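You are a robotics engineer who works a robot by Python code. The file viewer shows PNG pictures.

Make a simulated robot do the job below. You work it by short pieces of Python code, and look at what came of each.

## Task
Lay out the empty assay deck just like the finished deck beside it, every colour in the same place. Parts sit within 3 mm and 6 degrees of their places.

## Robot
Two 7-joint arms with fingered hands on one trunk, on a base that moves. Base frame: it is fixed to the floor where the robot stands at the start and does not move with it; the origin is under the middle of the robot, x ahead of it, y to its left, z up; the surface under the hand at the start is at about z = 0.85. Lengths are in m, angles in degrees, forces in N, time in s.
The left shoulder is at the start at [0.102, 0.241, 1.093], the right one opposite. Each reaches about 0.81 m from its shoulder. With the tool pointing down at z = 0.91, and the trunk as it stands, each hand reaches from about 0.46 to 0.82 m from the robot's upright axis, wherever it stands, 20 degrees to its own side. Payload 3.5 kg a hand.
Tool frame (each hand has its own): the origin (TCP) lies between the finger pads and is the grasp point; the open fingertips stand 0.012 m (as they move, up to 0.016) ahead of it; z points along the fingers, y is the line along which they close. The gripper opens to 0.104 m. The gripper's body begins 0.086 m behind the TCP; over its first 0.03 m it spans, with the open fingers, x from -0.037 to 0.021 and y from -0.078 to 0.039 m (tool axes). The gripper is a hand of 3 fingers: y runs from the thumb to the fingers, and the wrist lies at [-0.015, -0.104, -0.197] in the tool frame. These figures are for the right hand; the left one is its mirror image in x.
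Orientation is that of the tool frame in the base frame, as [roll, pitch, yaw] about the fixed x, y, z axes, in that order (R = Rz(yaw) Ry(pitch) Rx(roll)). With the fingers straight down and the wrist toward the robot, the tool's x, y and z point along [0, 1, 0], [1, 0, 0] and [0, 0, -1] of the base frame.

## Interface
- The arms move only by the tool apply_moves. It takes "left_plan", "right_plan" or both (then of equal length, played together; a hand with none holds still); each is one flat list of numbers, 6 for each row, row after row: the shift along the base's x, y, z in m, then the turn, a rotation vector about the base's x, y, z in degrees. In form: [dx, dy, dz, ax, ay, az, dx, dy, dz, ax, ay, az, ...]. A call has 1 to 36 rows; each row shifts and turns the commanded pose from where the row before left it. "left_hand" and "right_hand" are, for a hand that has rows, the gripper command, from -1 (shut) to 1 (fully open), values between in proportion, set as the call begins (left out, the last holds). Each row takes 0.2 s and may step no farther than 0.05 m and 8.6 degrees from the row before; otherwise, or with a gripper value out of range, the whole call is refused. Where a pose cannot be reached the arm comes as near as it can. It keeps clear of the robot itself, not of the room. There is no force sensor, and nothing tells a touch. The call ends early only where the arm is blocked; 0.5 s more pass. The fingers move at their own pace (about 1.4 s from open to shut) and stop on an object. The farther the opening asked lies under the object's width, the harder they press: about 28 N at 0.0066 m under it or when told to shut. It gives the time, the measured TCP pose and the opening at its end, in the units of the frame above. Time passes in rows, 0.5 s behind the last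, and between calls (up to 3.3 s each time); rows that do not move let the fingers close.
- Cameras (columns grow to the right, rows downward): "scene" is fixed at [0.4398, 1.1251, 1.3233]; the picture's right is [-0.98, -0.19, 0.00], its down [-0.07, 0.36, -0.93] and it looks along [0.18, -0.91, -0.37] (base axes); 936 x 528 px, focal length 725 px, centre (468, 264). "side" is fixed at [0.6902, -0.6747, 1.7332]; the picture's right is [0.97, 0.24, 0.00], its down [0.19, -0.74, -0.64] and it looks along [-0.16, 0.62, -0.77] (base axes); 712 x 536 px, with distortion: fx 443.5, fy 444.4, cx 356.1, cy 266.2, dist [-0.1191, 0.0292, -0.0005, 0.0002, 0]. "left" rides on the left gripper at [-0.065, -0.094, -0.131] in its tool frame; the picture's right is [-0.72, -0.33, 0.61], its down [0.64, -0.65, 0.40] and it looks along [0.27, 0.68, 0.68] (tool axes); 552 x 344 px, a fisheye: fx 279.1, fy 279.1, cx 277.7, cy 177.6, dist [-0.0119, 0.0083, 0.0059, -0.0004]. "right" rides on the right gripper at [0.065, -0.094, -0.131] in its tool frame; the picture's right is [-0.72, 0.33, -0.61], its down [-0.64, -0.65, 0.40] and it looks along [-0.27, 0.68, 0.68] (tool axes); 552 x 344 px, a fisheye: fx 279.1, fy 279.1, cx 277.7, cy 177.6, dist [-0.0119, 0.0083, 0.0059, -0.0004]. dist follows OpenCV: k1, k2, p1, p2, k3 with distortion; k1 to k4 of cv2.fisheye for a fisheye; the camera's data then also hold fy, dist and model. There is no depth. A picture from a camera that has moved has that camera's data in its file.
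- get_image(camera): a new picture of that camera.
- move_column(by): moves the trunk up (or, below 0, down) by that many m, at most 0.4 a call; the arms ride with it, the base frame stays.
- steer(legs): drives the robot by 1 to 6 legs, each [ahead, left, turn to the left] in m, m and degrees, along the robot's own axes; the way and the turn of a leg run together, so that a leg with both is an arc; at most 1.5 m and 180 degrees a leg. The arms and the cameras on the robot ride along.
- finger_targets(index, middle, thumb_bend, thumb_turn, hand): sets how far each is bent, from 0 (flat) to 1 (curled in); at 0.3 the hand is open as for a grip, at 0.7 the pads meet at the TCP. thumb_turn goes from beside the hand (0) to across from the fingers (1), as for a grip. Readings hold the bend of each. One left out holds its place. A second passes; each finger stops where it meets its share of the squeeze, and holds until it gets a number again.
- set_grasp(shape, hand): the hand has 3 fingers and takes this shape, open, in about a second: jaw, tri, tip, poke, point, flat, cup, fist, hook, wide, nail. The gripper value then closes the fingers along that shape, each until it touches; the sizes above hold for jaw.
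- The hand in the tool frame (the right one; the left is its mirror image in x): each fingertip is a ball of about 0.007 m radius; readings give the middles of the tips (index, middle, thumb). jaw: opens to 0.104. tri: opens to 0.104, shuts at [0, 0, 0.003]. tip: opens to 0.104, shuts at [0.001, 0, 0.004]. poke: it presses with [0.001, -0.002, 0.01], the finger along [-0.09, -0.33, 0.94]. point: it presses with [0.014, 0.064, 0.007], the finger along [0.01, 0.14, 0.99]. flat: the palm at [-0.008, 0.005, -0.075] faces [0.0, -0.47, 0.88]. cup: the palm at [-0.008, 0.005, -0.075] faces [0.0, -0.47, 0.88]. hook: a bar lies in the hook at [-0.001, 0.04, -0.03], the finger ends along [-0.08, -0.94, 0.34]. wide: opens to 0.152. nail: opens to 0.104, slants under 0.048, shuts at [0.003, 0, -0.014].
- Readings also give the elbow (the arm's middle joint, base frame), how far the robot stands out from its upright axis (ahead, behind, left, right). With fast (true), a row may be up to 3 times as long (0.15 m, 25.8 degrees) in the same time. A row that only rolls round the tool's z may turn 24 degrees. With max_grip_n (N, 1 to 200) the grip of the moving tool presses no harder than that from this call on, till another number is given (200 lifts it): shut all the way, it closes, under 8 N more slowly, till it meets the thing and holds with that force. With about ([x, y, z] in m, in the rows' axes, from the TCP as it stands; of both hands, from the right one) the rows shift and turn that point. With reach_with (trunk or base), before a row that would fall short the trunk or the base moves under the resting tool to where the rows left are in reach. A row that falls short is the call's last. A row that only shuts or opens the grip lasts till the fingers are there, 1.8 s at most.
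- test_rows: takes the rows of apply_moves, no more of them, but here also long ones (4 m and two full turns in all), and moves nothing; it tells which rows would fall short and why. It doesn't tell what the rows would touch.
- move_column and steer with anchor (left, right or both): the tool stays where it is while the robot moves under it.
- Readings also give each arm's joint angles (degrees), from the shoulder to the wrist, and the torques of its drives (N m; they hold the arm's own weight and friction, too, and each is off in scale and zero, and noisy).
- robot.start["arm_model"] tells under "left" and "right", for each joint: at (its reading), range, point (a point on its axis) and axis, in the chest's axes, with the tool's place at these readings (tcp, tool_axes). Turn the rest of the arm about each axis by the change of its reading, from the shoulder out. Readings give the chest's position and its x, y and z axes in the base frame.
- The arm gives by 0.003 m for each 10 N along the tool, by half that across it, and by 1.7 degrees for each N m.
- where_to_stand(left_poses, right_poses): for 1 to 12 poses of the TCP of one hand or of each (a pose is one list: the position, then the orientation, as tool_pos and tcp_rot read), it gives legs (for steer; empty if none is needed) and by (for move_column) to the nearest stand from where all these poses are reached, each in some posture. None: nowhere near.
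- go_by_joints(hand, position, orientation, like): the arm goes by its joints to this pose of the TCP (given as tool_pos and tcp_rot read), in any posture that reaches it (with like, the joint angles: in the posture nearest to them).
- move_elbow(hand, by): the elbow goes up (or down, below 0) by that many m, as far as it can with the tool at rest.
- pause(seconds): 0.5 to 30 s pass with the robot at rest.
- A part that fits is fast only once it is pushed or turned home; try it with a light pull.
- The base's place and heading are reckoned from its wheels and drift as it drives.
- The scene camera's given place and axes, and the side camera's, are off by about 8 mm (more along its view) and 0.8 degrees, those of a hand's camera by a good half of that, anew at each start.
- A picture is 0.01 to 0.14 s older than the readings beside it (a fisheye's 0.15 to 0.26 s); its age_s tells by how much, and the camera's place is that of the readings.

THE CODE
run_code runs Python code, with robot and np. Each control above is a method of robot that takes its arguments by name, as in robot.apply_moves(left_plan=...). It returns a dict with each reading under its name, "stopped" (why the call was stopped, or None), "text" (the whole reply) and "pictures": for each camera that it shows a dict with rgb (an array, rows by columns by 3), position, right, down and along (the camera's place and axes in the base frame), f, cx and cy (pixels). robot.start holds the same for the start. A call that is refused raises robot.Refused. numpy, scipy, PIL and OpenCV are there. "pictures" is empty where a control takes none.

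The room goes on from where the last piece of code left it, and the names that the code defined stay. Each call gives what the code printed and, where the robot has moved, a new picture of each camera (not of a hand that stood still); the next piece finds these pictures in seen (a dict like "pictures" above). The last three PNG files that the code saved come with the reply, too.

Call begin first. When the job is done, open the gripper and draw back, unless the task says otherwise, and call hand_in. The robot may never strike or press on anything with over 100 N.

Request:
begin()

```text
The code runs in /workdir/runs/start0.
time_s: 0.0
left_tool_pos: [0.3706, 0.3464, 1.1226]
left_tcp_rot: [180.0, -0.1, 90.0]
left_grip_width: 0.1033
left_shape: jaw
left_bend: [0.3, 0.3, 0.3, 0.97]
left_fingertips: [[-0.0059, 0.0573, 0.0028], [0.0108, 0.0596, 0.0041], [-0.0001, -0.0588, 0.0023]]
left_joint angles: [95.8, 76.0, -21.9, 128.6, 97.8, -115.2, 48.3]
left_joint torques: [5.21, 0.34, 2.46, -2.37, -0.4, 0.42, -0.05]
left_elbow: [0.1913, 0.5323, 1.1085]
right_tool_pos: [0.4962, -0.061, 1.1819]
right_tcp_rot: [-180.0, 0.1, 90.1]
right_grip_width: 0.1038
right_shape: jaw
right_bend: [0.3, 0.3, 0.3, 0.97]
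right_fingertips: [[0.0059, 0.0584, 0.0024], [-0.011, 0.0595, 0.0032], [-0.0003, -0.0591, 0.0017]]
right_joint angles: [128.8, 18.7, -64.4, 94.0, -100.1, 112.2, -109.2]
right_joint torques: [12.07, 1.15, 4.86, -0.94, -0.82, -0.04, 0.3]
right_elbow: [0.3613, -0.3144, 1.2285]
trunk travel left (down, up): [-0.192, 0.562]
robot x, y, heading: [0.0009, 0.0024, -0.1]
stands out: [0.572, 0.24, 0.604, 0.382]
chest position: [0.0832, -0.0004, 1.098]
chest axes: [[0.9732, 0.0, -0.2299], [0.0, 1.0, 0.0], [0.2299, 0.0, 0.9732]]
at 0 s; pictures: scene, right, left, side
```

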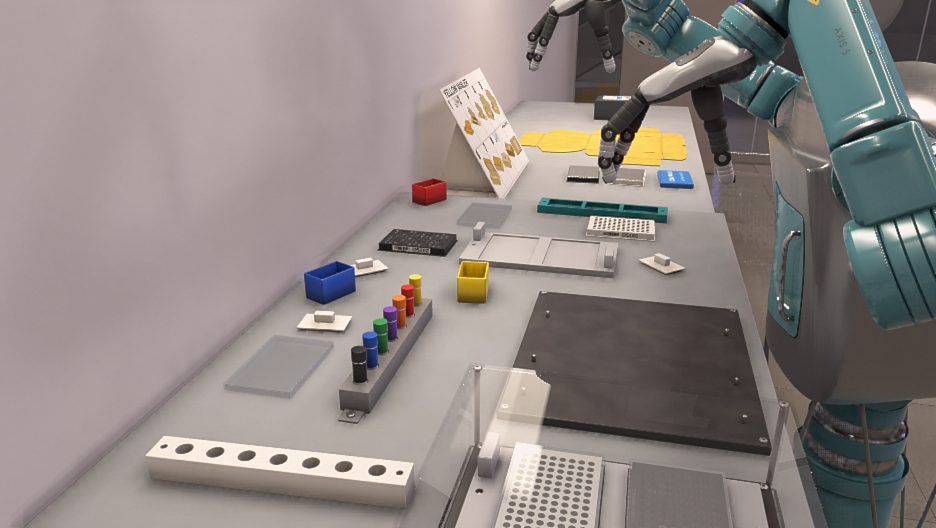

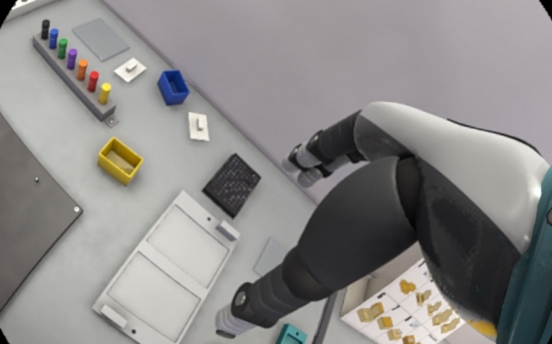

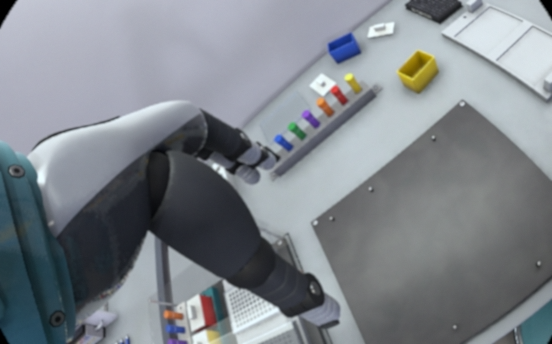

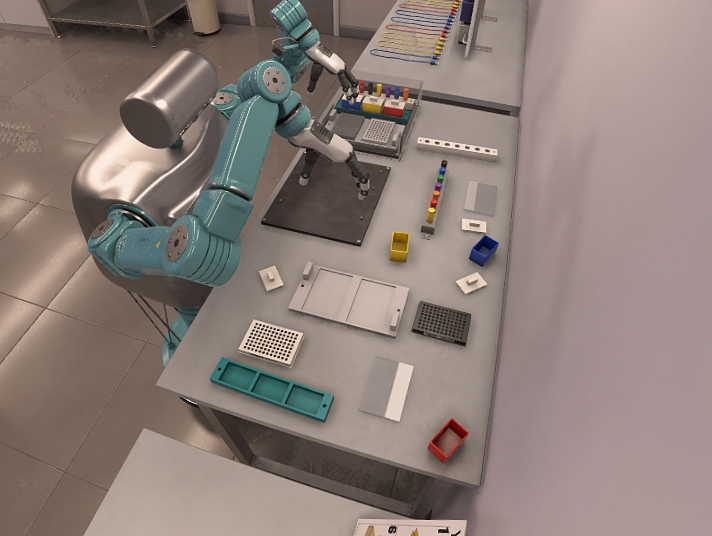

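```python
import cv2, os, json
from PIL import Image
print(os.getcwd(), os.listdir('.'))
print(robot.start.keys())
P=robot.start['pictures']
for k,v in P.items():
    print(k,{a:(b if a!='rgb' else b.shape) for a,b in v.items()})
print(robot.start['arm_model'])
def crop(img,x0,y0,x1,y1,s,name):
    im=Image.fromarray(img[y0:y1,x0:x1]).resize((int((x1-x0)*s),int((y1-y0)*s)),Image.BICUBIC); im.save(name)
crop(P['side']['rgb'],300,60,460,180,7,'a.png')
crop(P['side']['rgb'],190,120,530,480,3,'b.png')
crop(P['scene']['rgb'],130,160,830,528,2,'c.png')
```

```text
/workdir/runs/start0 ['now.json', '.link', '.new', '.mark', '.shown', 'printed.txt', 'pics']
dict_keys(['stopped', 'text', 'time_s', 'left_tool_pos', 'left_tcp_rot', 'left_grip_width', 'left_shape', 'left_bend', 'left_fingertips', 'left_joint angles', 'left_joint torques', 'left_elbow', 'right_tool_pos', 'right_tcp_rot', 'right_grip_width', 'right_shape', 'right_bend', 'right_fingertips', 'right_joint angles', 'right_joint torques', 'right_elbow', 'trunk travel left (down, up)', 'robot x, y, heading', 'stands out', 'chest position', 'chest axes', 'pictures', 'arm_model'])
scene {'position': array([0.4398, 1.1251, 1.3233]), 'right': array([-0.9821, -0.1885,  0.    ]), 'down': array([-0.069 ,  0.3595, -0.9306]), 'along': array([ 0.1755, -0.9139, -0.366 ]), 'f': 725.3, 'cx': 468.0, 'cy': 264.0, 'age_s': 0.091, 'rgb': (528, 936, 3)}
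right {'position': array([0.4014, 0.0021, 1.312 ]), 'right': array([ 0.3252, -0.7203,  0.6128]), 'down': array([-0.6521, -0.64  , -0.4063]), 'along': array([ 0.6849, -0.2675, -0.6778]), 'f': 279.1, 'cx': 277.7, 'cy': 177.6, 'fy': 279.1, 'dist': array([-0.0119,  0.0083,  0.0059, -0.0004]), 'model': 'fisheye', 'age_s': 0.198, 'rgb': (344, 552, 3)}
left {'position': array([0.2761, 0.2827, 1.2529]), 'right': array([-0.3264, -0.7203, -0.6121]), 'down': array([-0.6529,  0.6401, -0.405 ]), 'along': array([ 0.6835,  0.2674, -0.6792]), 'f': 279.1, 'cx': 277.7, 'cy': 177.6, 'fy': 279.1, 'dist': array([-0.0119,  0.0083,  0.0059, -0.0004]), 'model': 'fisheye', 'age_s': 0.215, 'rgb': (344, 552, 3)}
side {'position': array([ 0.6902, -0.6747,  1.7332]), 'right': array([0.9695, 0.245 , 0.    ]), 'down': array([ 0.188 , -0.7438, -0.6414]), 'along': array([-0.1571,  0.6219, -0.7672]), 'f': 443.5, 'cx': 356.1, 'cy': 266.2, 'fy': 444.4, 'dist': array([-0.1191,  0.0292, -0.0005,  0.0002,  0.    ]), 'model': 'radial', 'age_s': 0.069, 'rgb': (536, 712, 3)}
{'left': {'at': [95.79, 75.99, -21.86, 128.6, 97.76, -115.17, 48.29], 'range': [[-66.0, 170.0], [-23.0, 147.0], [-147.0, 147.0], [2.0, 144.0], [-164.0, 164.0], [-115.0, 115.0], [-172.0, 172.0]], 'point': [[0.02, 0.1735, 0.0], [0.02, 0.2405, 0.0], [0.0418, 0.3283, 0.0022], [0.1003, 0.5306, 0.0349], [0.1156, 0.4905, 0.1182], [0.1265, 0.3626, 0.2573], [0.1688, 0.3626, 0.2222]], 'axis': [[0.0, -1.0, 0.0], [-0.1008, 0.0, 0.9949], [-0.2409, -0.9702, -0.0244], [0.9334, -0.2247, -0.2797], [-0.0575, 0.6757, -0.7349], [-0.4769, -0.6653, -0.5744], [-0.7694, -0.0001, 0.6388]], 'slides': [False, False, False, False, False, False, False], 'tcp': [0.2735, 0.3475, 0.0893], 'tool_axes': [[0.0, 1.0, 0.0001], [0.9732, 0.0, 0.23], [0.23, 0.0001, -0.9732]]}, 'right':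 {'at': [128.78, 18.7, -64.44, 93.97, -100.15, 112.16, -109.18], 'range': [[-66.0, 170.0], [-23.0, 147.0], [-147.0, 147.0], [2.0, 144.0], [-164.0, 164.0], [-115.0, 115.0], [-172.0, 172.0]], 'point': [[0.02, -0.1735, 0.0], [0.02, -0.2405, 0.0], [0.0868, -0.2695, 0.0537], [0.2414, -0.3127, 0.1938], [0.254, -0.2422, 0.2542], [0.2359, -0.0766, 0.3441], [0.2782, -0.0766, 0.309]], 'axis': [[0.0, -1.0, 0.0], [0.6263, 0.0, -0.7796], [0.7384, -0.3206, 0.5932], [-0.6728, -0.4086, 0.6167], [-0.0957, 0.8747, 0.4752], [-0.6035, 0.3286, -0.7265], [0.7692, 0.0, -0.639]], 'slides': [False, False, False, False, False, False, False], 'tcp': [0.3828, -0.0615, 0.1761], 'tool_axes': [[0.0, 1.0, 0.0], [0.9732, 0.0, 0.2298], [0.2298, 0.0, -0.9732]]}}
at 0 s; pictures: a.png, b.png, c.png
```

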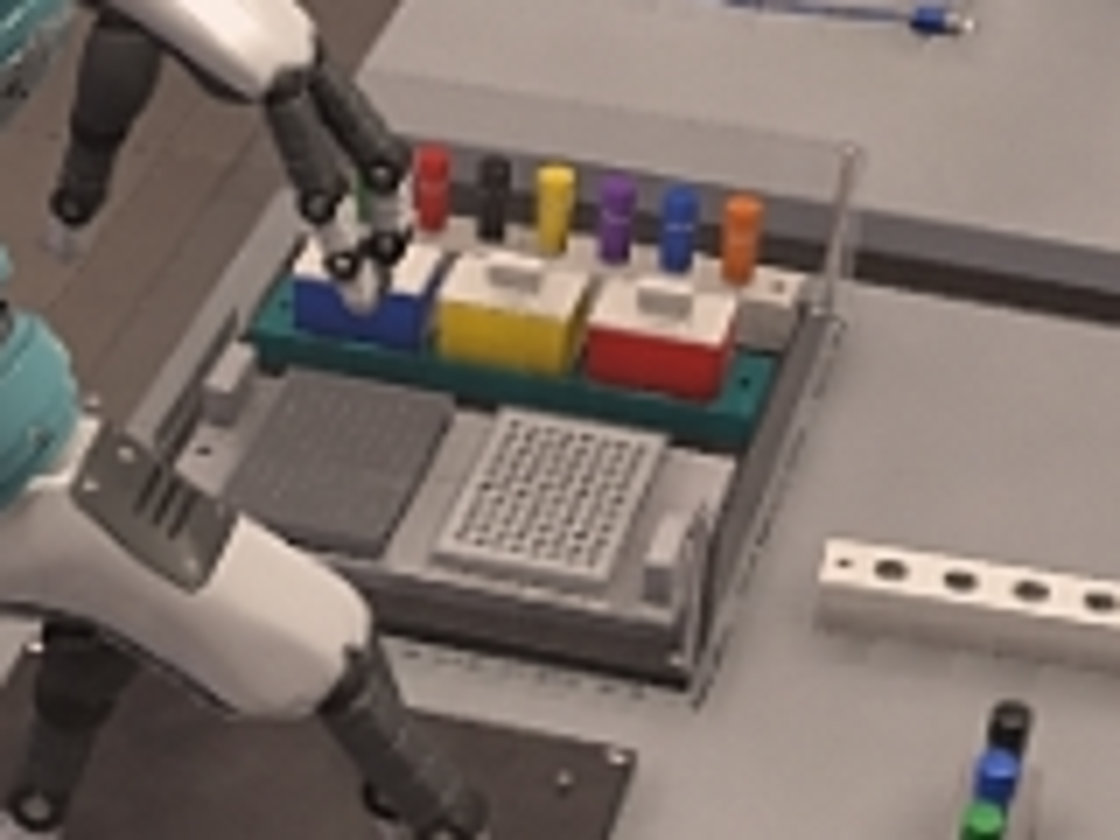

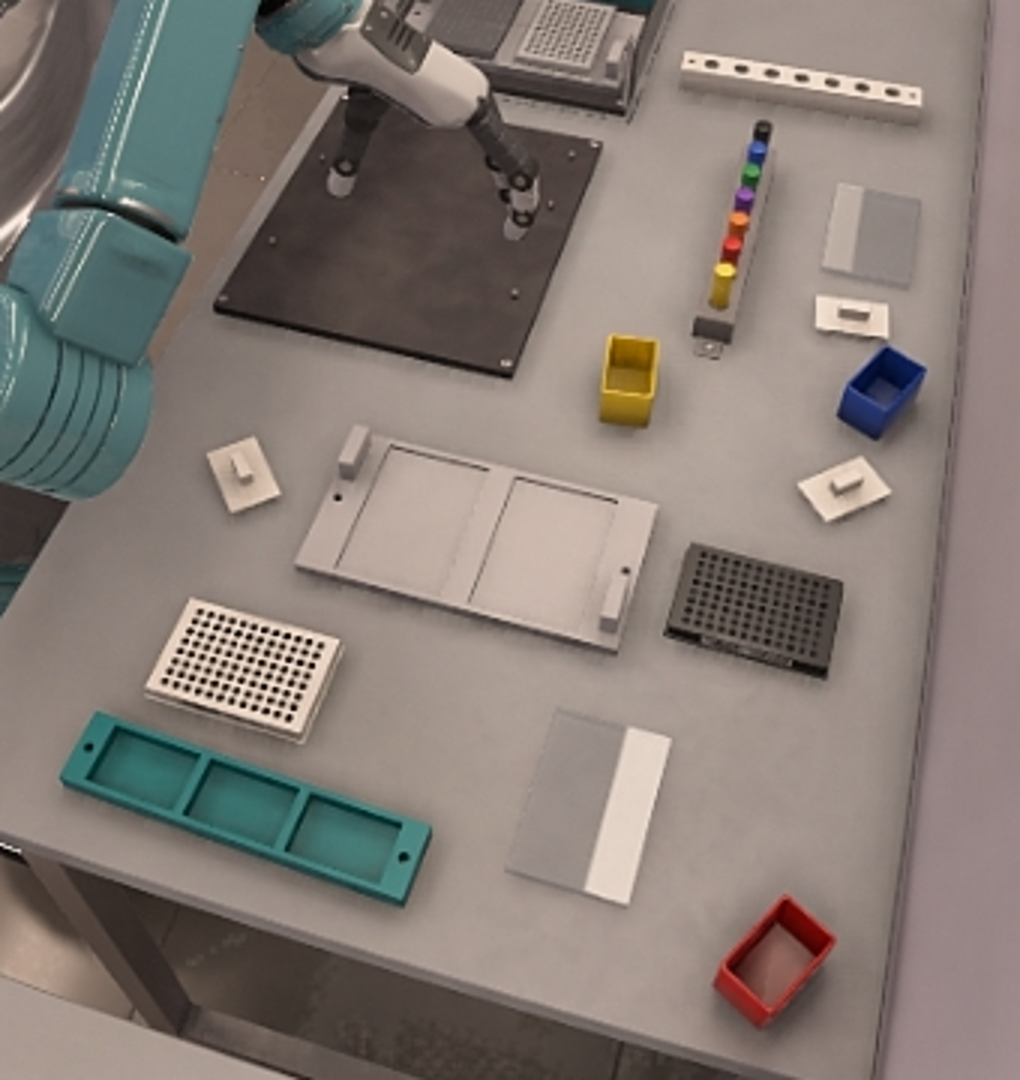

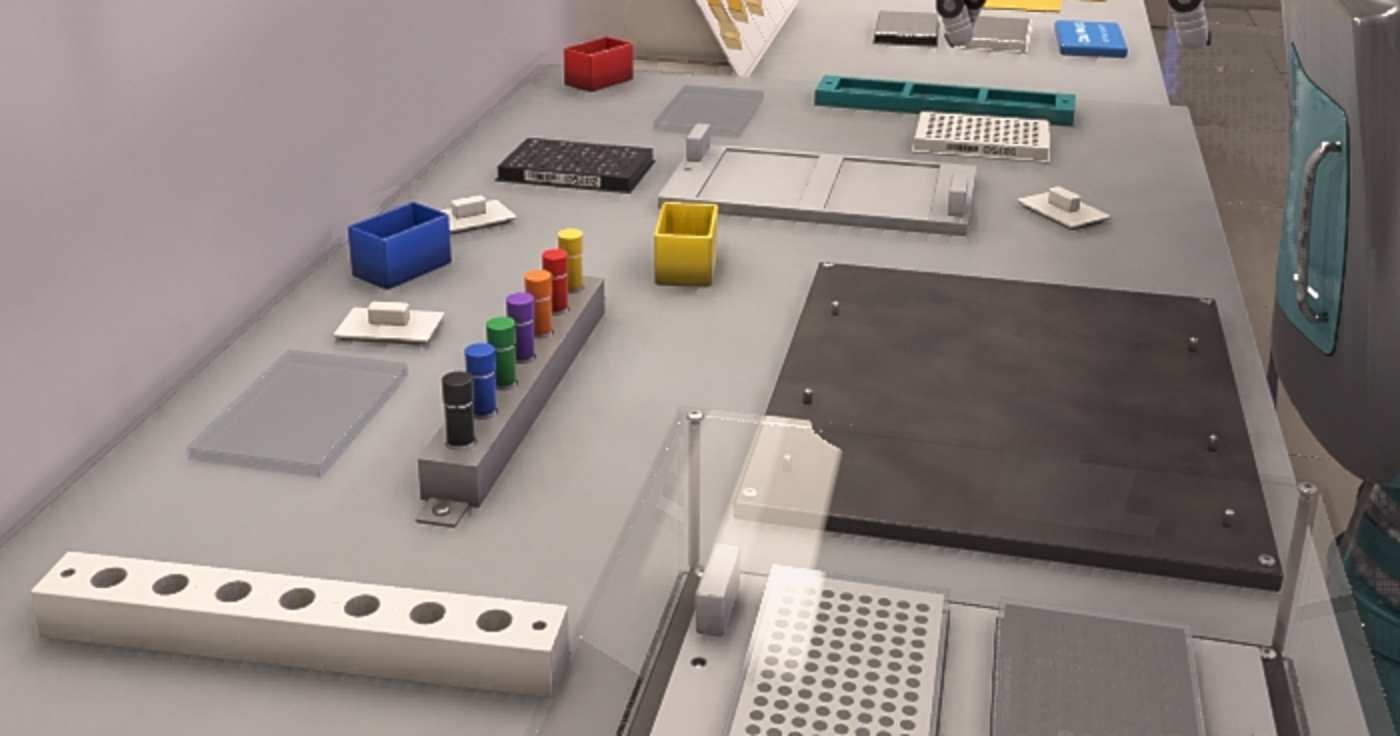

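```python
lib=r'''
import numpy as np, cv2, pickle, time
from PIL import Image, ImageDraw
from scipy.spatial.transform import Rotation as Rot
from scipy.optimize import least_squares
np.set_printoptions(precision=4,suppress=True,linewidth=160)
def camR(c):
    R=np.array([c['right'],c['down'],c['along']],float)
    u,s,vt=np.linalg.svd(R); return u@vt
def proj(c,X):
    X=np.asarray(X,float); sh=X.shape[:-1]; X=X.reshape(-1,3)
    p=(X-np.asarray(c['position']))@camR(c).T
    m=c.get('model'); fx=c['f']; fy=c.get('fy',fx)
    if m=='fisheye':
        r=np.hypot(p[:,0],p[:,1])+1e-12; th=np.arctan2(r,p[:,2]); k=c['dist']
        td=th*(1+k[0]*th**2+k[1]*th**4+k[2]*th**6+k[3]*th**8)
        x=p[:,0]/r*td; y=p[:,1]/r*td
    else:
        z=np.where(p[:,2]>1e-3,p[:,2],1e-3)
        x=p[:,0]/z; y=p[:,1]/z
        if m=='radial':
            k1,k2,p1,p2,k3=c['dist']; r2=x*x+y*y; g=1+k1*r2+k2*r2**2+k3*r2**3
            x,y=x*g+2*p1*x*y+p2*(r2+2*x*x), y*g+p1*(r2+2*y*y)+2*p2*x*y
    return np.stack([fx*x+c['cx'],fy*y+c['cy']],-1).reshape(*sh,2)
def ray(c,uv):
    uv=np.asarray(uv,float); sh=uv.shape[:-1]; uv=uv.reshape(-1,2)
    m=c.get('model'); fx=c['f']; fy=c.get('fy',fx)
    x=(uv[:,0]-c['cx'])/fx; y=(uv[:,1]-c['cy'])/fy
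    if m=='fisheye':
        td=np.hypot(x,y)+1e-12; th=td.copy(); k=c['dist']
        for i in range(20): th=td/(1+k[0]*th**2+k[1]*th**4+k[2]*th**6+k[3]*th**8)
        d=np.stack([x/td*np.sin(th),y/td*np.sin(th),np.cos(th)],-1)
    else:
        if m=='radial':
            k1,k2,p1,p2,k3=c['dist']; x0,y0=x.copy(),y.copy()
            for i in range(30):
                r2=x*x+y*y; g=1+k1*r2+k2*r2**2+k3*r2**3
                x,y=(x0-2*p1*x*y-p2*(r2+2*x*x))/g,(y0-p1*(r2+2*y*y)-2*p2*x*y)/g
        d=np.stack([x,y,np.ones_like(x)],-1); d/=np.linalg.norm(d,axis=1,keepdims=True)
    return (d@camR(c)).reshape(*sh,3)
def onz(c,uv,z):
    d=ray(c,uv); o=np.asarray(c['position']); t=(z-o[2])/d[...,2]
    return o+d*t[...,None]
def tri(obs):
    A=np.zeros((3,3)); b=np.zeros(3)
    for c,uv in obs:
        d=ray(c,uv); M=np.eye(3)-np.outer(d,d); A+=M; b+=M@np.asarray(c['position'])
    X=np.linalg.solve(A,b)
    return X,[np.round(proj(c,X)-np.asarray(uv),1) for c,uv in obs]
def ortho(c,x0,x1,y0,y1,z,res,name=None,grid=0.05,marks=None,gain=None):
    # picture: up = +x, left = +y
    H=int(round((x1-x0)/res)); W=int(round((y1-y0)/res))
    xs=x1-(np.arange(H)+.5)*res; ys=y1-(np.arange(W)+.5)*res
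    X=np.stack(np.broadcast_arrays(xs[:,None],ys[None,:],z),-1)
    uv=proj(c,X).astype(np.float32)
    im=cv2.remap(c['rgb'],uv[...,0],uv[...,1],cv2.INTER_CUBIC)
    if gain is not None: im=np.clip((im.astype(float)-gain[0])*255/(gain[1]-gain[0]),0,255).astype(np.uint8)
    if name is None: return im
    im=im.copy()
    if grid:
        ov=im.copy()
        for x in np.arange(np.ceil(x0/grid-1e-6)*grid,x1,grid):
            r=int(round((x1-x)/res-.5)); cv2.line(ov,(0,r),(W,r),(0,255,255),1)
        for y in np.arange(np.ceil(y0/grid-1e-6)*grid,y1,grid):
            q=int(round((y1-y)/res-.5)); cv2.line(ov,(q,0),(q,H),(0,255,255),1)
        im=cv2.addWeighted(im,.8,ov,.2,0)
        for x in np.arange(np.ceil(x0/grid-1e-6)*grid,x1,grid):
            r=int(round((x1-x)/res-.5)); cv2.putText(im,'%.3g'%round(x,4),(2,r-2),0,.4,(255,255,0),1)
        for y in np.arange(np.ceil(y0/grid-1e-6)*grid,y1,grid):
            q=int(round((y1-y)/res-.5)); cv2.putText(im,'%.3g'%round(y,4),(q+2,12),0,.4,(255,255,0),1)
    if marks is not None:
        for m in marks:
            m=np.asarray(m,float)
            if m.ndim==1: cv2.drawMarker(im,(int(round((y1-m[1])/res-.5)),int(round((x1-m[0])/res-.5))),(255,0,255),cv2.MARKER_CROSS,10,1)
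            else:
                pts=np.stack([(y1-m[:,1])/res-.5,(x1-m[:,0])/res-.5],-1)
                cv2.polylines(im,[np.round(pts*8).astype(np.int32)],True,(255,0,255),1,cv2.LINE_AA,3)
    if name: Image.fromarray(im).save(name)
    return im
def crop(img,x0,y0,x1,y1,s,name,tick=10,gain=None):
    if isinstance(img,dict): img=img['rgb']
    x0,y0,x1,y1=[int(round(v)) for v in (x0,y0,x1,y1)]
    x0=max(x0,0);y0=max(y0,0);x1=min(x1,img.shape[1]);y1=min(y1,img.shape[0])
    im=cv2.resize(img[y0:y1,x0:x1],None,fx=s,fy=s,interpolation=cv2.INTER_CUBIC)
    if gain is not None: im=np.clip((im.astype(float)-gain[0])*255/(gain[1]-gain[0]),0,255).astype(np.uint8)
    if tick:
        for u in range(-(-x0//tick)*tick,x1,tick):
            q=int((u-x0+.5)*s); cv2.line(im,(q,0),(q,6),(255,255,0),1); cv2.putText(im,str(u),(q-10,18),0,.35,(255,255,0),1)
        for v in range(-(-y0//tick)*tick,y1,tick):
            q=int((v-y0+.5)*s); cv2.line(im,(0,q),(6,q),(255,255,0),1); cv2.putText(im,str(v),(8,q+4),0,.35,(255,255,0),1)
    if name: Image.fromarray(im).save(name)
    return im
'''
open('lib.py','w').write(lib); exec(lib)
ortho(P['side'],0.15,0.95,-0.5,0.95,0.85,0.001,'a.png');
ortho(P['scene'],0.15,0.95,-0.5,0.95,0.85,0.001,'b.png');
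ortho(P['right'],0.15,0.95,-0.5,0.95,0.85,0.001,'c.png');
```

```text
at 0 s; pictures: a.png, b.png, c.png
```

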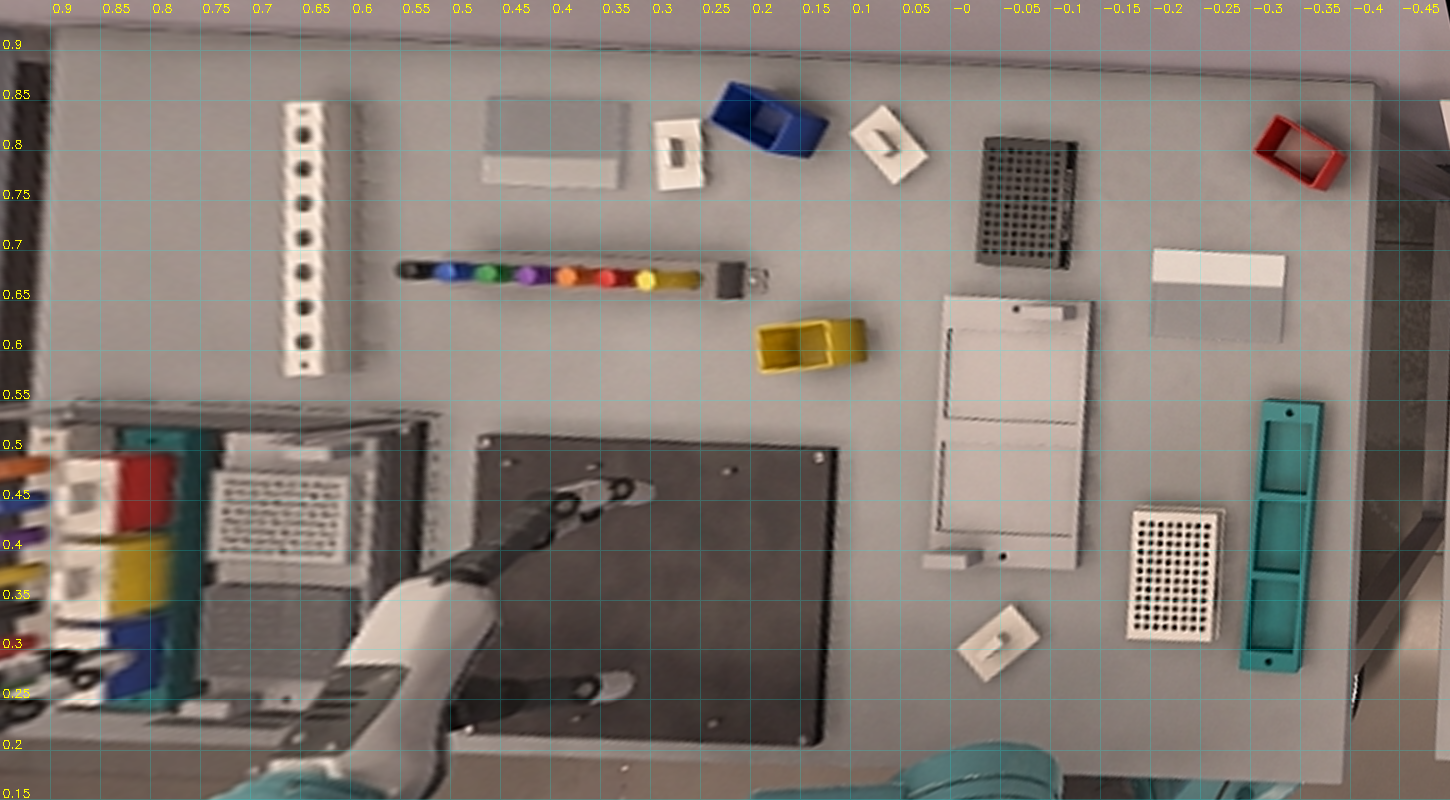

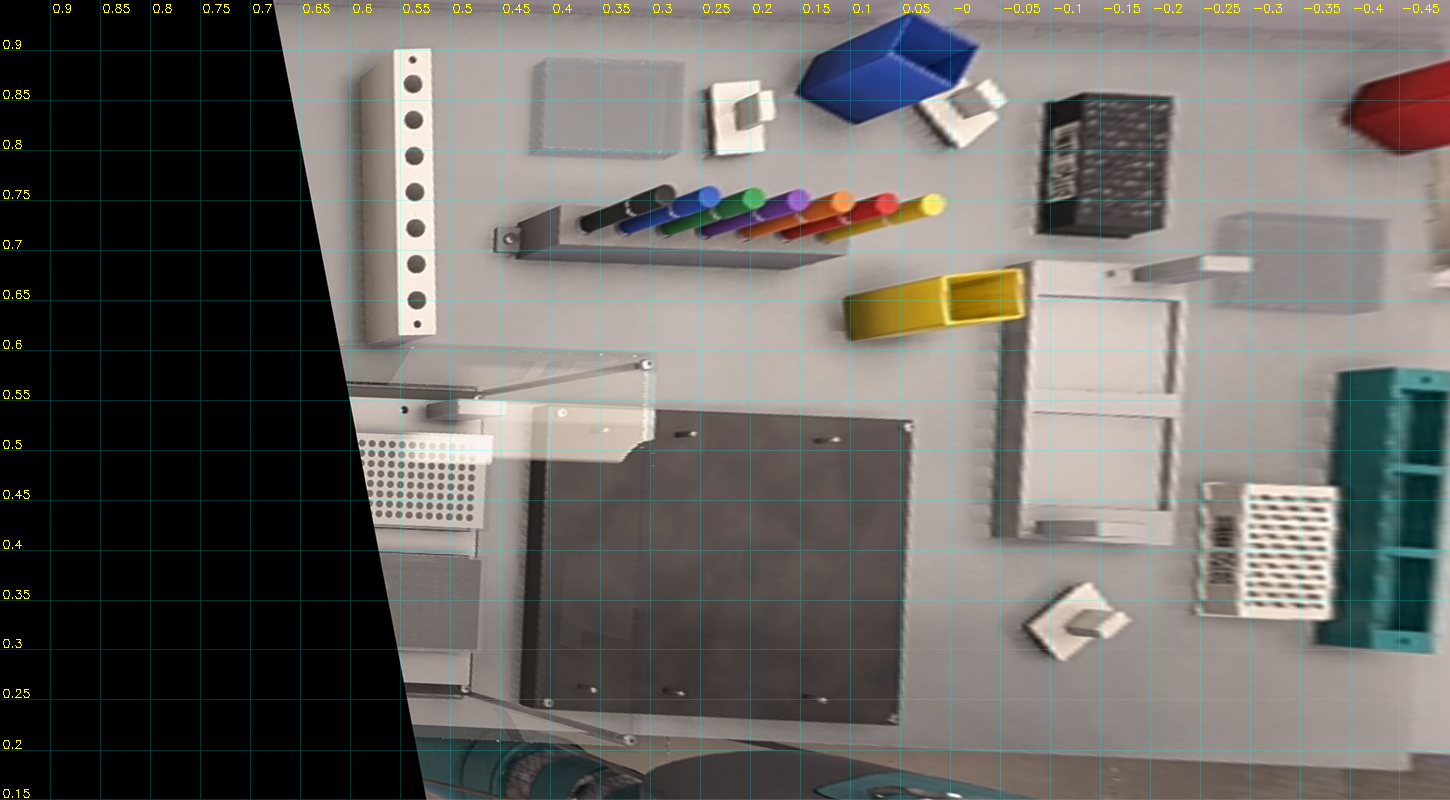

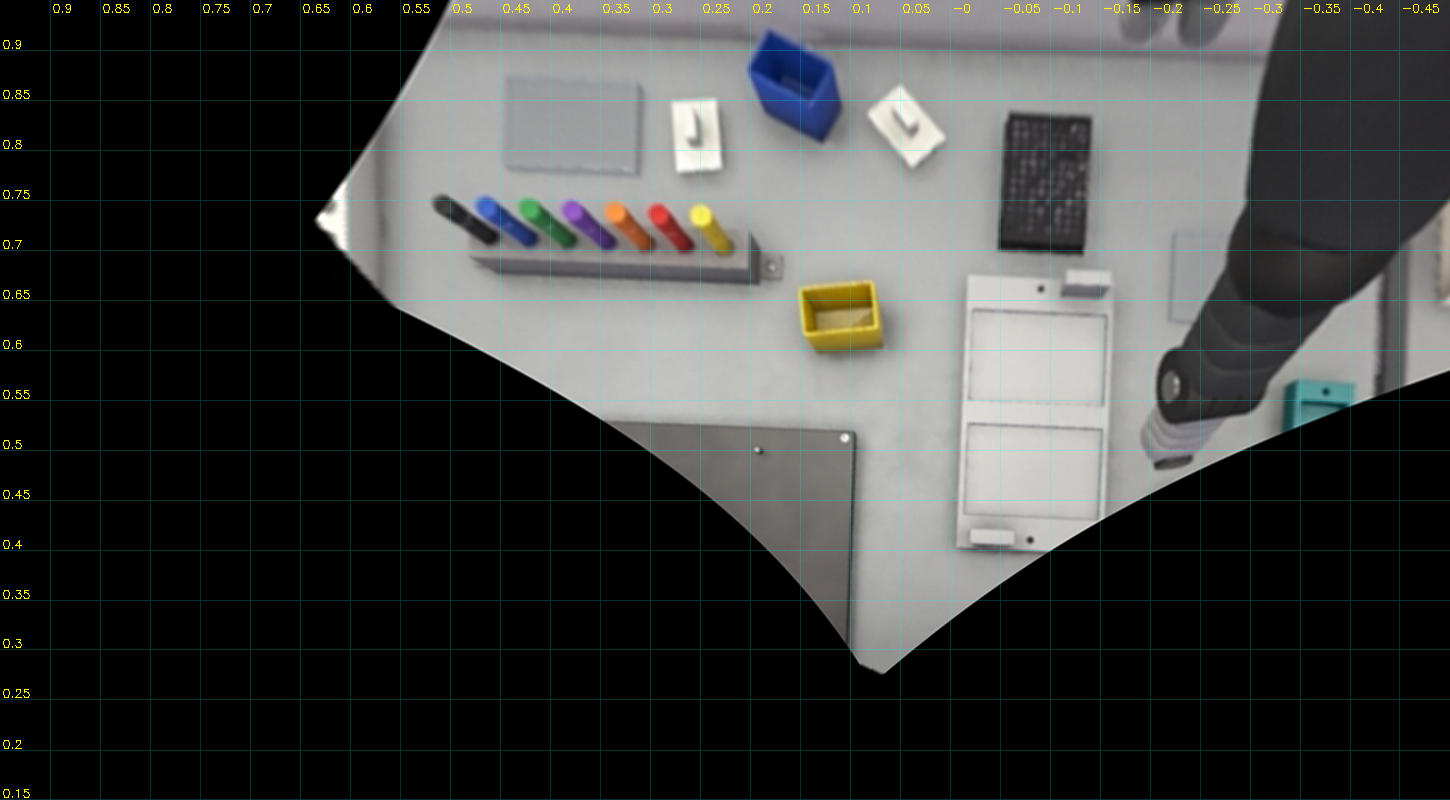

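```python
print([m for m in dir(robot) if not m.startswith('_')])
print(open('now.json').read()[:600]); print(os.listdir('pics'))
lib2=r'''
ST={'r':None}
def upd(r):
    if r is not None and 'left_tool_pos' in r: ST['r']=r
    return r
def eul(e): return Rot.from_euler('xyz',e,degrees=True).as_matrix()
def toeul(R): return Rot.from_matrix(R).as_euler('xyz',degrees=True)
def rv(v): return Rot.from_rotvec(np.asarray(v,float),degrees=True).as_matrix()
def torv(R): return Rot.from_matrix(R).as_rotvec(degrees=True)
def pose(h,r=None):
    r=r or ST['r']; return np.array(r[h+'_tool_pos'],float),eul(r[h+'_tcp_rot'])
RD=np.array([[0,1,0],[1,0,0],[0,0,-1]],float)
def down(yaw=0,lean=0,side=0):
    # yaw: heading of the tool's y; lean>0: fingers point ahead (along tool y); side: about tool y
    return rv([0,0,yaw])@RD@rv([-lean,0,0])@rv([0,side,0])
def rows(p0,R0,p1,R1,step=0.03,astep=7,n=None):
    d=np.asarray(p1)-p0; w=torv(R1@R0.T)
    if n is None: n=max(1,int(np.ceil(max(np.linalg.norm(d)/step,np.linalg.norm(w)/astep))))
    return [list(d/n)+list(w/n)]*n
def flat(rs): return [float(v) for r in rs for v in r]
def test(h,p,R):
    p0,R0=pose(h)
    return robot.test_rows(**{h+'_plan':flat(rows(p0,R0,p,R,n=1))})
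'''
open('lib2.py','w').write(lib2); exec(lib2)
upd(robot.start)
r=test('left',[0.38,0.38,0.90],down(0)); print(r.keys()); print(r['text'])
print(test('left',[0.27,0.2,0.90],down(0))['text'])
print(test('right',[0.27,0.2,0.90],down(90))['text'])
print(test('right',[0.80,-0.36,0.88],down(0))['text'])
```

```text
['Refused', 'start']
{"scene": "pics/001_scene", "right": "pics/001_right", "left": "pics/001_left", "side": "pics/001_side"}
['001_scene.png', '001_right.png', '000_scene.png', '000_left.json', '001_right.json', '000_left.png', '000_scene.json', '001_side.png', '001_side.json', '000_right.png', '001_left.png', '001_left.json', '000_side.json', '001_scene.json', '000_right.json', '000_side.png']
dict_keys(['stopped', 'text', 'left hand would fall short', 'left fingertips at the last pose, as now bent (base frame)', 'pictures'])
left hand would fall short: row 1 (row 1: joint 4 at its end (1 is at the shoulder); short by 0.057 m and 0.0 degrees; the last pose is in reach with the trunk moved by 0.05 m; with reach_with the robot looks for a place from which the rows are in reach)
left fingertips at the last pose, as now bent (base frame): [[0.437, 0.375, 0.897], [0.438, 0.392, 0.896], [0.32, 0.381, 0.898]]
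left hand would fall short: row 1 (row 1: joint 4 at its end (1 is at the shoulder); short by 0.213 m and 0.0 degrees; the last pose is in reach with the trunk moved by 0.2 m; with reach_with the robot looks for a place from which the rows are in reach)
left fingertips at the last pose, as now bent (base frame): [[0.327, 0.195, 0.897], [0.328, 0.212, 0.896], [0.21, 0.201, 0.898]]
right hand would fall short: row 1 (row 1: the arm would meet the robot's body; short by 0.034 m and 7.0 degrees; the last pose is in reach with the trunk moved by -0.1 m; with reach_with the robot looks for a place from which the rows are in reach)
right fingertips at the last pose, as now bent (base frame): [[0.264, 0.257, 0.897], [0.281, 0.258, 0.896], [0.27, 0.14, 0.898]]
right hand would fall short: row 1 (row 1: joint 7 at its end (1 is at the shoulder); short by 0.049 m and 0.0 degrees; the last pose is in reach with the trunk moved by -0.1 m; with reach_with the robot looks for a place from which the rows are in reach)
right fingertips at the last pose, as now bent (base frame): [[0.858, -0.355, 0.877], [0.859, -0.372, 0.876], [0.741, -0.36, 0.878]]
at 0 s; pictures: scene, side
```

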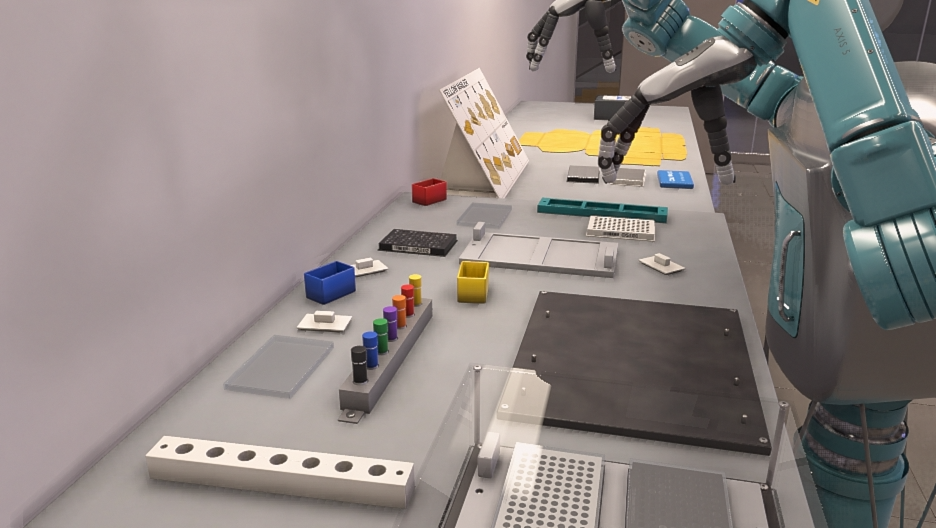

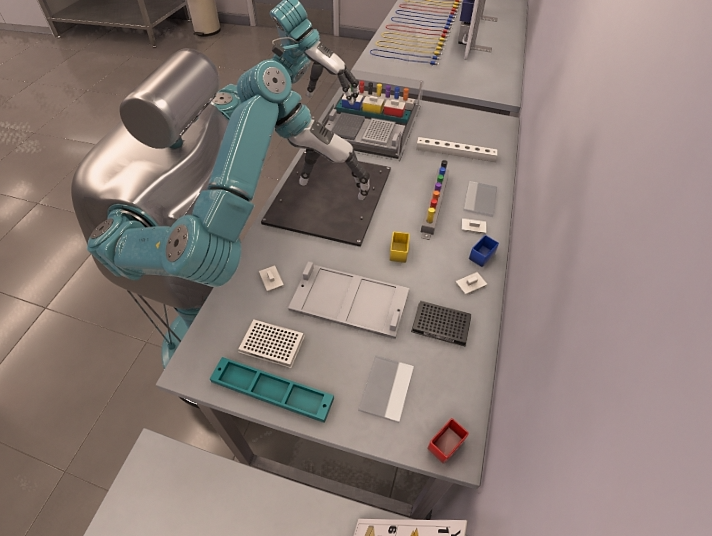

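```python
r=upd(robot.move_column(by=0.2,anchor='both')); print(r['text'])
```

```text
time_s: 3.4
left_tool_pos: [0.369, 0.3477, 1.1216]
left_tcp_rot: [180.0, -0.1, 90.0]
left_grip_width: 0.1033
left_shape: jaw
left_bend: [0.3, 0.3, 0.3, 0.97]
left_fingertips: [[-0.0059, 0.0573, 0.0028], [0.0108, 0.0596, 0.0041], [-0.0001, -0.0588, 0.0023]]
left_joint angles: [56.1, 95.1, -47.8, 139.9, 67.1, -65.7, 52.1]
left_joint torques: [3.94, 4.72, 4.28, -1.03, -0.48, 0.45, -0.03]
left_elbow: [0.0505, 0.5422, 1.3128]
right_tool_pos: [0.4942, -0.0622, 1.1822]
right_tcp_rot: [-180.0, 0.1, 90.1]
right_grip_width: 0.1038
right_shape: jaw
right_bend: [0.3, 0.3, 0.3, 0.97]
right_fingertips: [[0.0059, 0.0584, 0.0024], [-0.011, 0.0595, 0.0032], [-0.0003, -0.0591, 0.0017]]
right_joint angles: [99.9, 25.4, -81.3, 106.6, -118.1, 92.8, -101.7]
right_joint torques: [13.23, 1.15, 5.79, 0.47, -0.93, -0.04, 0.31]
right_elbow: [0.3267, -0.3426, 1.3294]
trunk travel left (down, up): [-0.392, 0.362]
robot x, y, heading: [0.0009, 0.0024, -0.1]
stands out: [0.572, 0.24, 0.61, 0.404]
chest position: [0.0234, -0.0007, 1.2968]
chest axes: [[0.9978, 0.0, -0.0666], [0.0, 1.0, 0.0], [0.0666, 0.0, 0.9978]]
at 3 s; pictures: scene, side
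```

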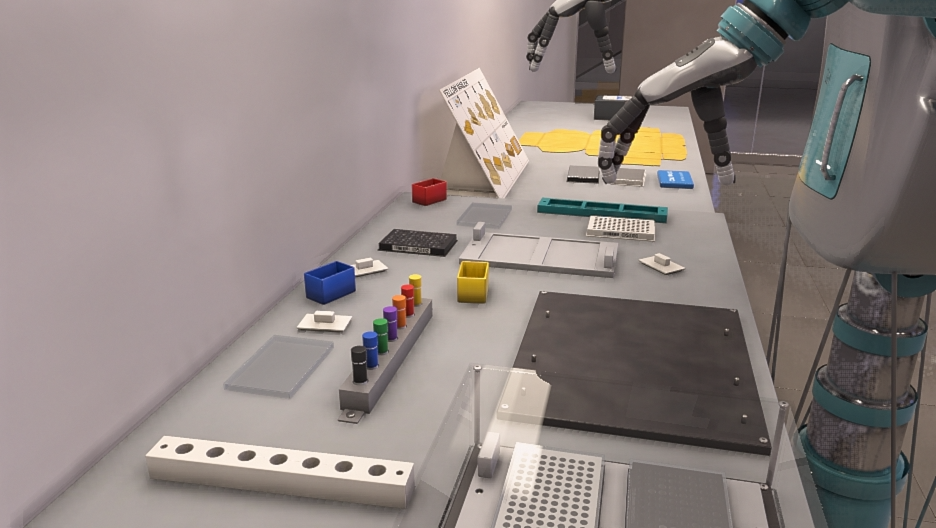

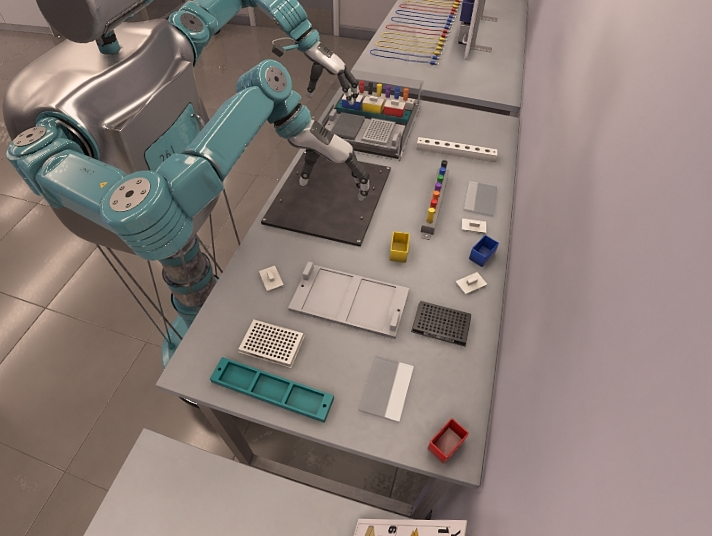

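```python
lib3=r'''
AM=robot.start['arm_model']
def _rod(a,t):
    K=np.array([[0,-a[2],a[1]],[a[2],0,-a[0]],[-a[1],a[0],0]]); return np.eye(3)+np.sin(t)*K+(1-np.cos(t))*K@K
_A={h:dict(at=np.array(AM[h]['at']),rng=np.array(AM[h]['range']),pt=np.array(AM[h]['point']),ax=np.array(AM[h]['axis'])/np.linalg.norm(AM[h]['axis'],axis=1,keepdims=True),tcp=np.array(AM[h]['tcp']),R=np.array(AM[h]['tool_axes']).T) for h in ('left','right')}
def chest(r=None):
    r=r or ST['r']; return np.array(r['chest position']),np.array(r['chest axes']).T
def fk(h,q,ch=None,full=False):
    a=_A[h]; cp,cR=ch or chest(); R=cR.copy(); t=cp.copy(); P=[];AX=[]
    for i in range(7):
        P.append(R@a['pt'][i]+t); AX.append(R@a['ax'][i])
        Ri=_rod(a['ax'][i],np.radians(q[i]-a['at'][i])); ti=a['pt'][i]-Ri@a['pt'][i]
        t=R@ti+t; R=R@Ri
    p=R@a['tcp']+t; R=R@a['R']
    if full: return p,R,np.array(P),np.array(AX)
    return p,R
def ik(h,p,R,q0=None,ch=None,it=60,marg=2):
    a=_A[h]; q=np.array(ST['r'][h+'_joint angles'] if q0 is None else q0,float); lo=a['rng'][:,0]+marg; hi=a['rng'][:,1]-marg; mid=(lo+hi)/2; half=(hi-lo)/2
    for k in range(it):
        pp,RR,P,AX=fk(h,q,ch,True)
        e=np.r_[p-pp,0.2*Rot.from_matrix(R@RR.T).as_rotvec()]
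        J=np.vstack([np.cross(AX,pp-P).T,0.2*AX.T])
        Ji=J.T@np.linalg.inv(J@J.T+1e-4*np.eye(6))
        dq=Ji@e
        if k<it-12:
            u=(q-mid)/half; dq+=(np.eye(7)-Ji@J)@(-0.3*u**5)
        dq=np.degrees(dq); m=np.abs(dq).max()
        if m>20: dq*=20/m
        q=np.clip(q+dq,lo,hi)
    return q,np.linalg.norm(e)
def jm(h,q):
    a=_A[h]['rng']; return float(np.minimum(q-a[:,0],a[:,1]-q).min())
'''
open('lib3.py','w').write(lib3); exec(lib3)
for h in ('left','right'):
    p,R=fk(h,ST['r'][h+'_joint angles']); print(p,toeul(R),pose(h)[0])
t=time.time()
q0={'left':[40,30,-30,90,30,-20,20],'right':[40,30,-30,90,-30,20,-20]}
for h in ('left',):
  for yaw in (0,-45,-90,45):
    print(h,yaw)
    for x in (0.85,0.75,0.65,0.55,0.45,0.35,0.25):
        s=''
        for y in (0.65,0.55,0.45,0.35,0.25,0.15,0.05,-0.05,-0.15):
            q,e=ik(h,np.array([x,y,0.88]),down(yaw),it=40)
            s+=' %3d'%jm(h,q) if e<0.002 else '   .'
        print(x,s)
print(time.time()-t)
```

```text
[0.3695 0.3465 1.1226] [179.8894   0.0224  89.9768] [0.369  0.3477 1.1216]
[ 0.4952 -0.0622  1.1814] [179.979    0.0737  90.015 ] [ 0.4942 -0.0622  1.1822]
left 0
0.85    .   .   .   .   .   .   .   .   .
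0.75    .   .   .   .   .   .   .   .   .
0.65    .   .   .  40  47  36  18   .   .
0.55    .  40  67  61  56  50  36  19   .
0.45   37  68  49  37  32  33  32  26   6
0.35    .  50  32  19  14  16  21  17   9
0.25   48  23  21   8   .   3  13  18   8
left -45
0.85    .   .   .   .   .   .   .   .   .
0.75    .   .   .   .   .   .   .   .   .
0.65    .   .   .   .   .   9   .   .   .
0.55    .   .  27  58  65  55  42  26   .
0.45    .  36  57  53  44  41  44  37  18
0.35    .  20  32  34  23  20  24  35  23
0.25    9   6  37  20   9   5  10  22  22
left -90
0.85    .   .   .   .   .   .   .   .   .
0.75    .   .   .   .   .   .   .   .   .
0.65    .   .   .   .   .   .   .   .   .
0.55    .   .   .   .  25  37  28   .   .
0.45    .   .  28  39  48  53  48  33  14
0.35    .  25  44  51  40  36  38  42  24
0.25    .  23  29  33  21  17  19  29  27
left 45
0.85    .   .   .   .   .   .   .   .   .
0.75    .   .   .   .   .   .   .   .   .
0.65    .   .   9  35  33   .   .   .   .
0.55    .  55  50  38  28  23  20   .   .
0.45   62  57  43  31  18   9   6  10   .
0.35   58  38  24  17   9   .   .   .   .
0.25   46  26  12   4   4  12  11   .   .
6.221982955932617
at 3 s; pictures: none, as the robot has not moved
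```

```python
lib4=r'''
SN=globals().get('SN',[])
def brief(r,hs=('left','right')):
    s='t=%.0f'%r['time_s']
    if r.get('stopped'): s+=' STOPPED: '+str(r['stopped'])
    for h in hs: s+=' | %s p=%s e=%s w=%.4f q=%s'%(h[0],r[h+'_tool_pos'],r[h+'_tcp_rot'],r[h+'_grip_width'],[int(round(v)) for v in r[h+'_joint angles']])
    print(s)
class Short(Exception): pass
def chk(plans):
    t=robot.test_rows(**{h+'_plan':flat(rs) for h,rs in plans.items()})
    bad=[(k,v) for k,v in t.items() if 'fall short' in k and 'none' not in str(v).lower()[:8] and v]
    return bad,t
def run(plans,check=True,quiet=False,**kw):
    n=max(len(v) for v in plans.values())
    plans={h:list(v)+[[0]*6]*(n-len(v)) for h,v in plans.items()}
    for i in range(0,n,36):
        pl={h:v[i:i+36] for h,v in plans.items()}
        if check:
            bad,t=chk(pl)
            if bad: raise Short(str(bad))
        r=upd(robot.apply_moves(**{h+'_plan':flat(v) for h,v in pl.items()},**kw))
        if r.get('stopped'):
            brief(r,tuple(plans)); raise Short('stopped: '+str(r['stopped']))
    if not quiet: brief(r,tuple(plans))
    return r
def path(h,wps,step=0.03,astep=7):
    p0,R0=pose(h); rs=[]
    for p,R in wps:
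        p=p0 if p is None else np.asarray(p,float); R=R0 if R is None else R
        rs+=rows(p0,R0,p,R,step,astep); p0,R0=p,R
    return rs
def go(h,p=None,R=None,step=0.03,astep=7,**kw):
    return run({h:path(h,[(p,R)],step,astep)},**kw)
def snap(cam,tag=''):
    r=robot.get_image(camera=cam); upd(r)
    c=dict(r['pictures'][cam]); c['cam']=cam; c['tag']=tag
    c['st']={k:v for k,v in ST['r'].items() if k not in('pictures','text','arm_model')}
    c['id']=len(SN); SN.append(c); return c
'''
open('lib4.py','w').write(lib4); exec(lib4)
bad,t=chk({'left':path('left',[([0.40,0.58,1.12],down(20))])}); print(bad,t['text'])
```

```text
[] every row is in reach
left fingertips at the last pose, as now bent (base frame): [[0.457, 0.594, 1.118], [0.452, 0.61, 1.117], [0.345, 0.559, 1.119]]
at 3 s; pictures: scene, side
```

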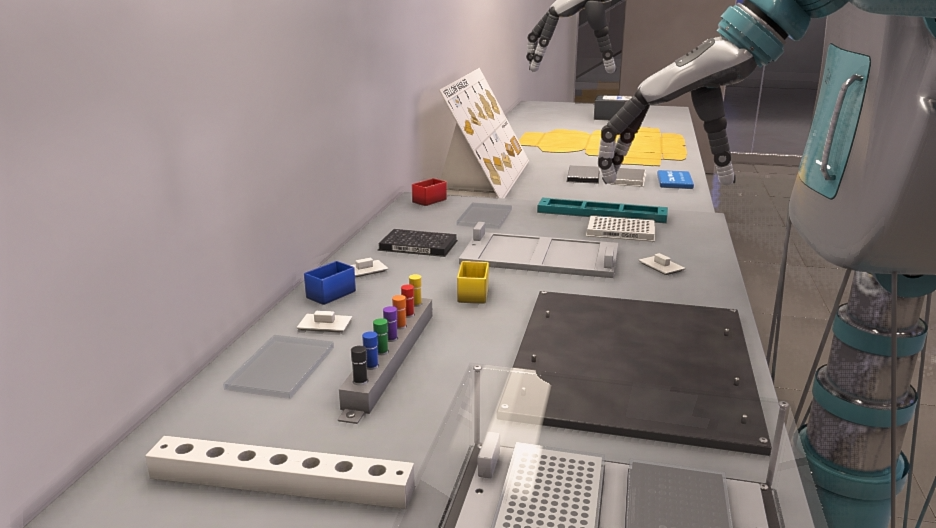

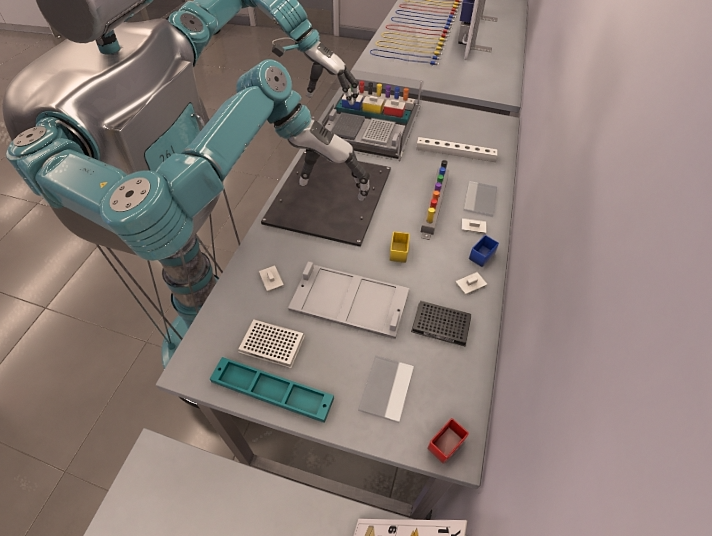

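```python
go('left',[0.36,0.66,1.12],down(45))
c=snap('left','ref1'); print({k:v for k,v in c.items() if k not in('rgb','st')})
crop(c,0,0,552,344,2.5,'a.png',tick=50);
```

```text
t=6 | l p=[0.3595, 0.661, 1.1217] e=[-179.8, 0.0, 135.0] w=0.1033 q=[52, 107, -56, 97, 74, -55, 48]
{'position': array([0.3414, 0.5486, 1.2505]), 'right': array([ 0.2764, -0.7417, -0.6111]), 'down': array([-0.9152, -0.0091, -0.4028]), 'along': array([ 0.2933,  0.6706, -0.6814]), 'f': 279.1, 'cx': 277.7, 'cy': 177.6, 'fy': 279.1, 'dist': array([-0.0119,  0.0083,  0.0059, -0.0004]), 'model': 'fisheye', 'age_s': 0.205, 'cam': 'left', 'tag': 'ref1', 'id': 0}
at 6 s; pictures: scene, left, side, a.png
```

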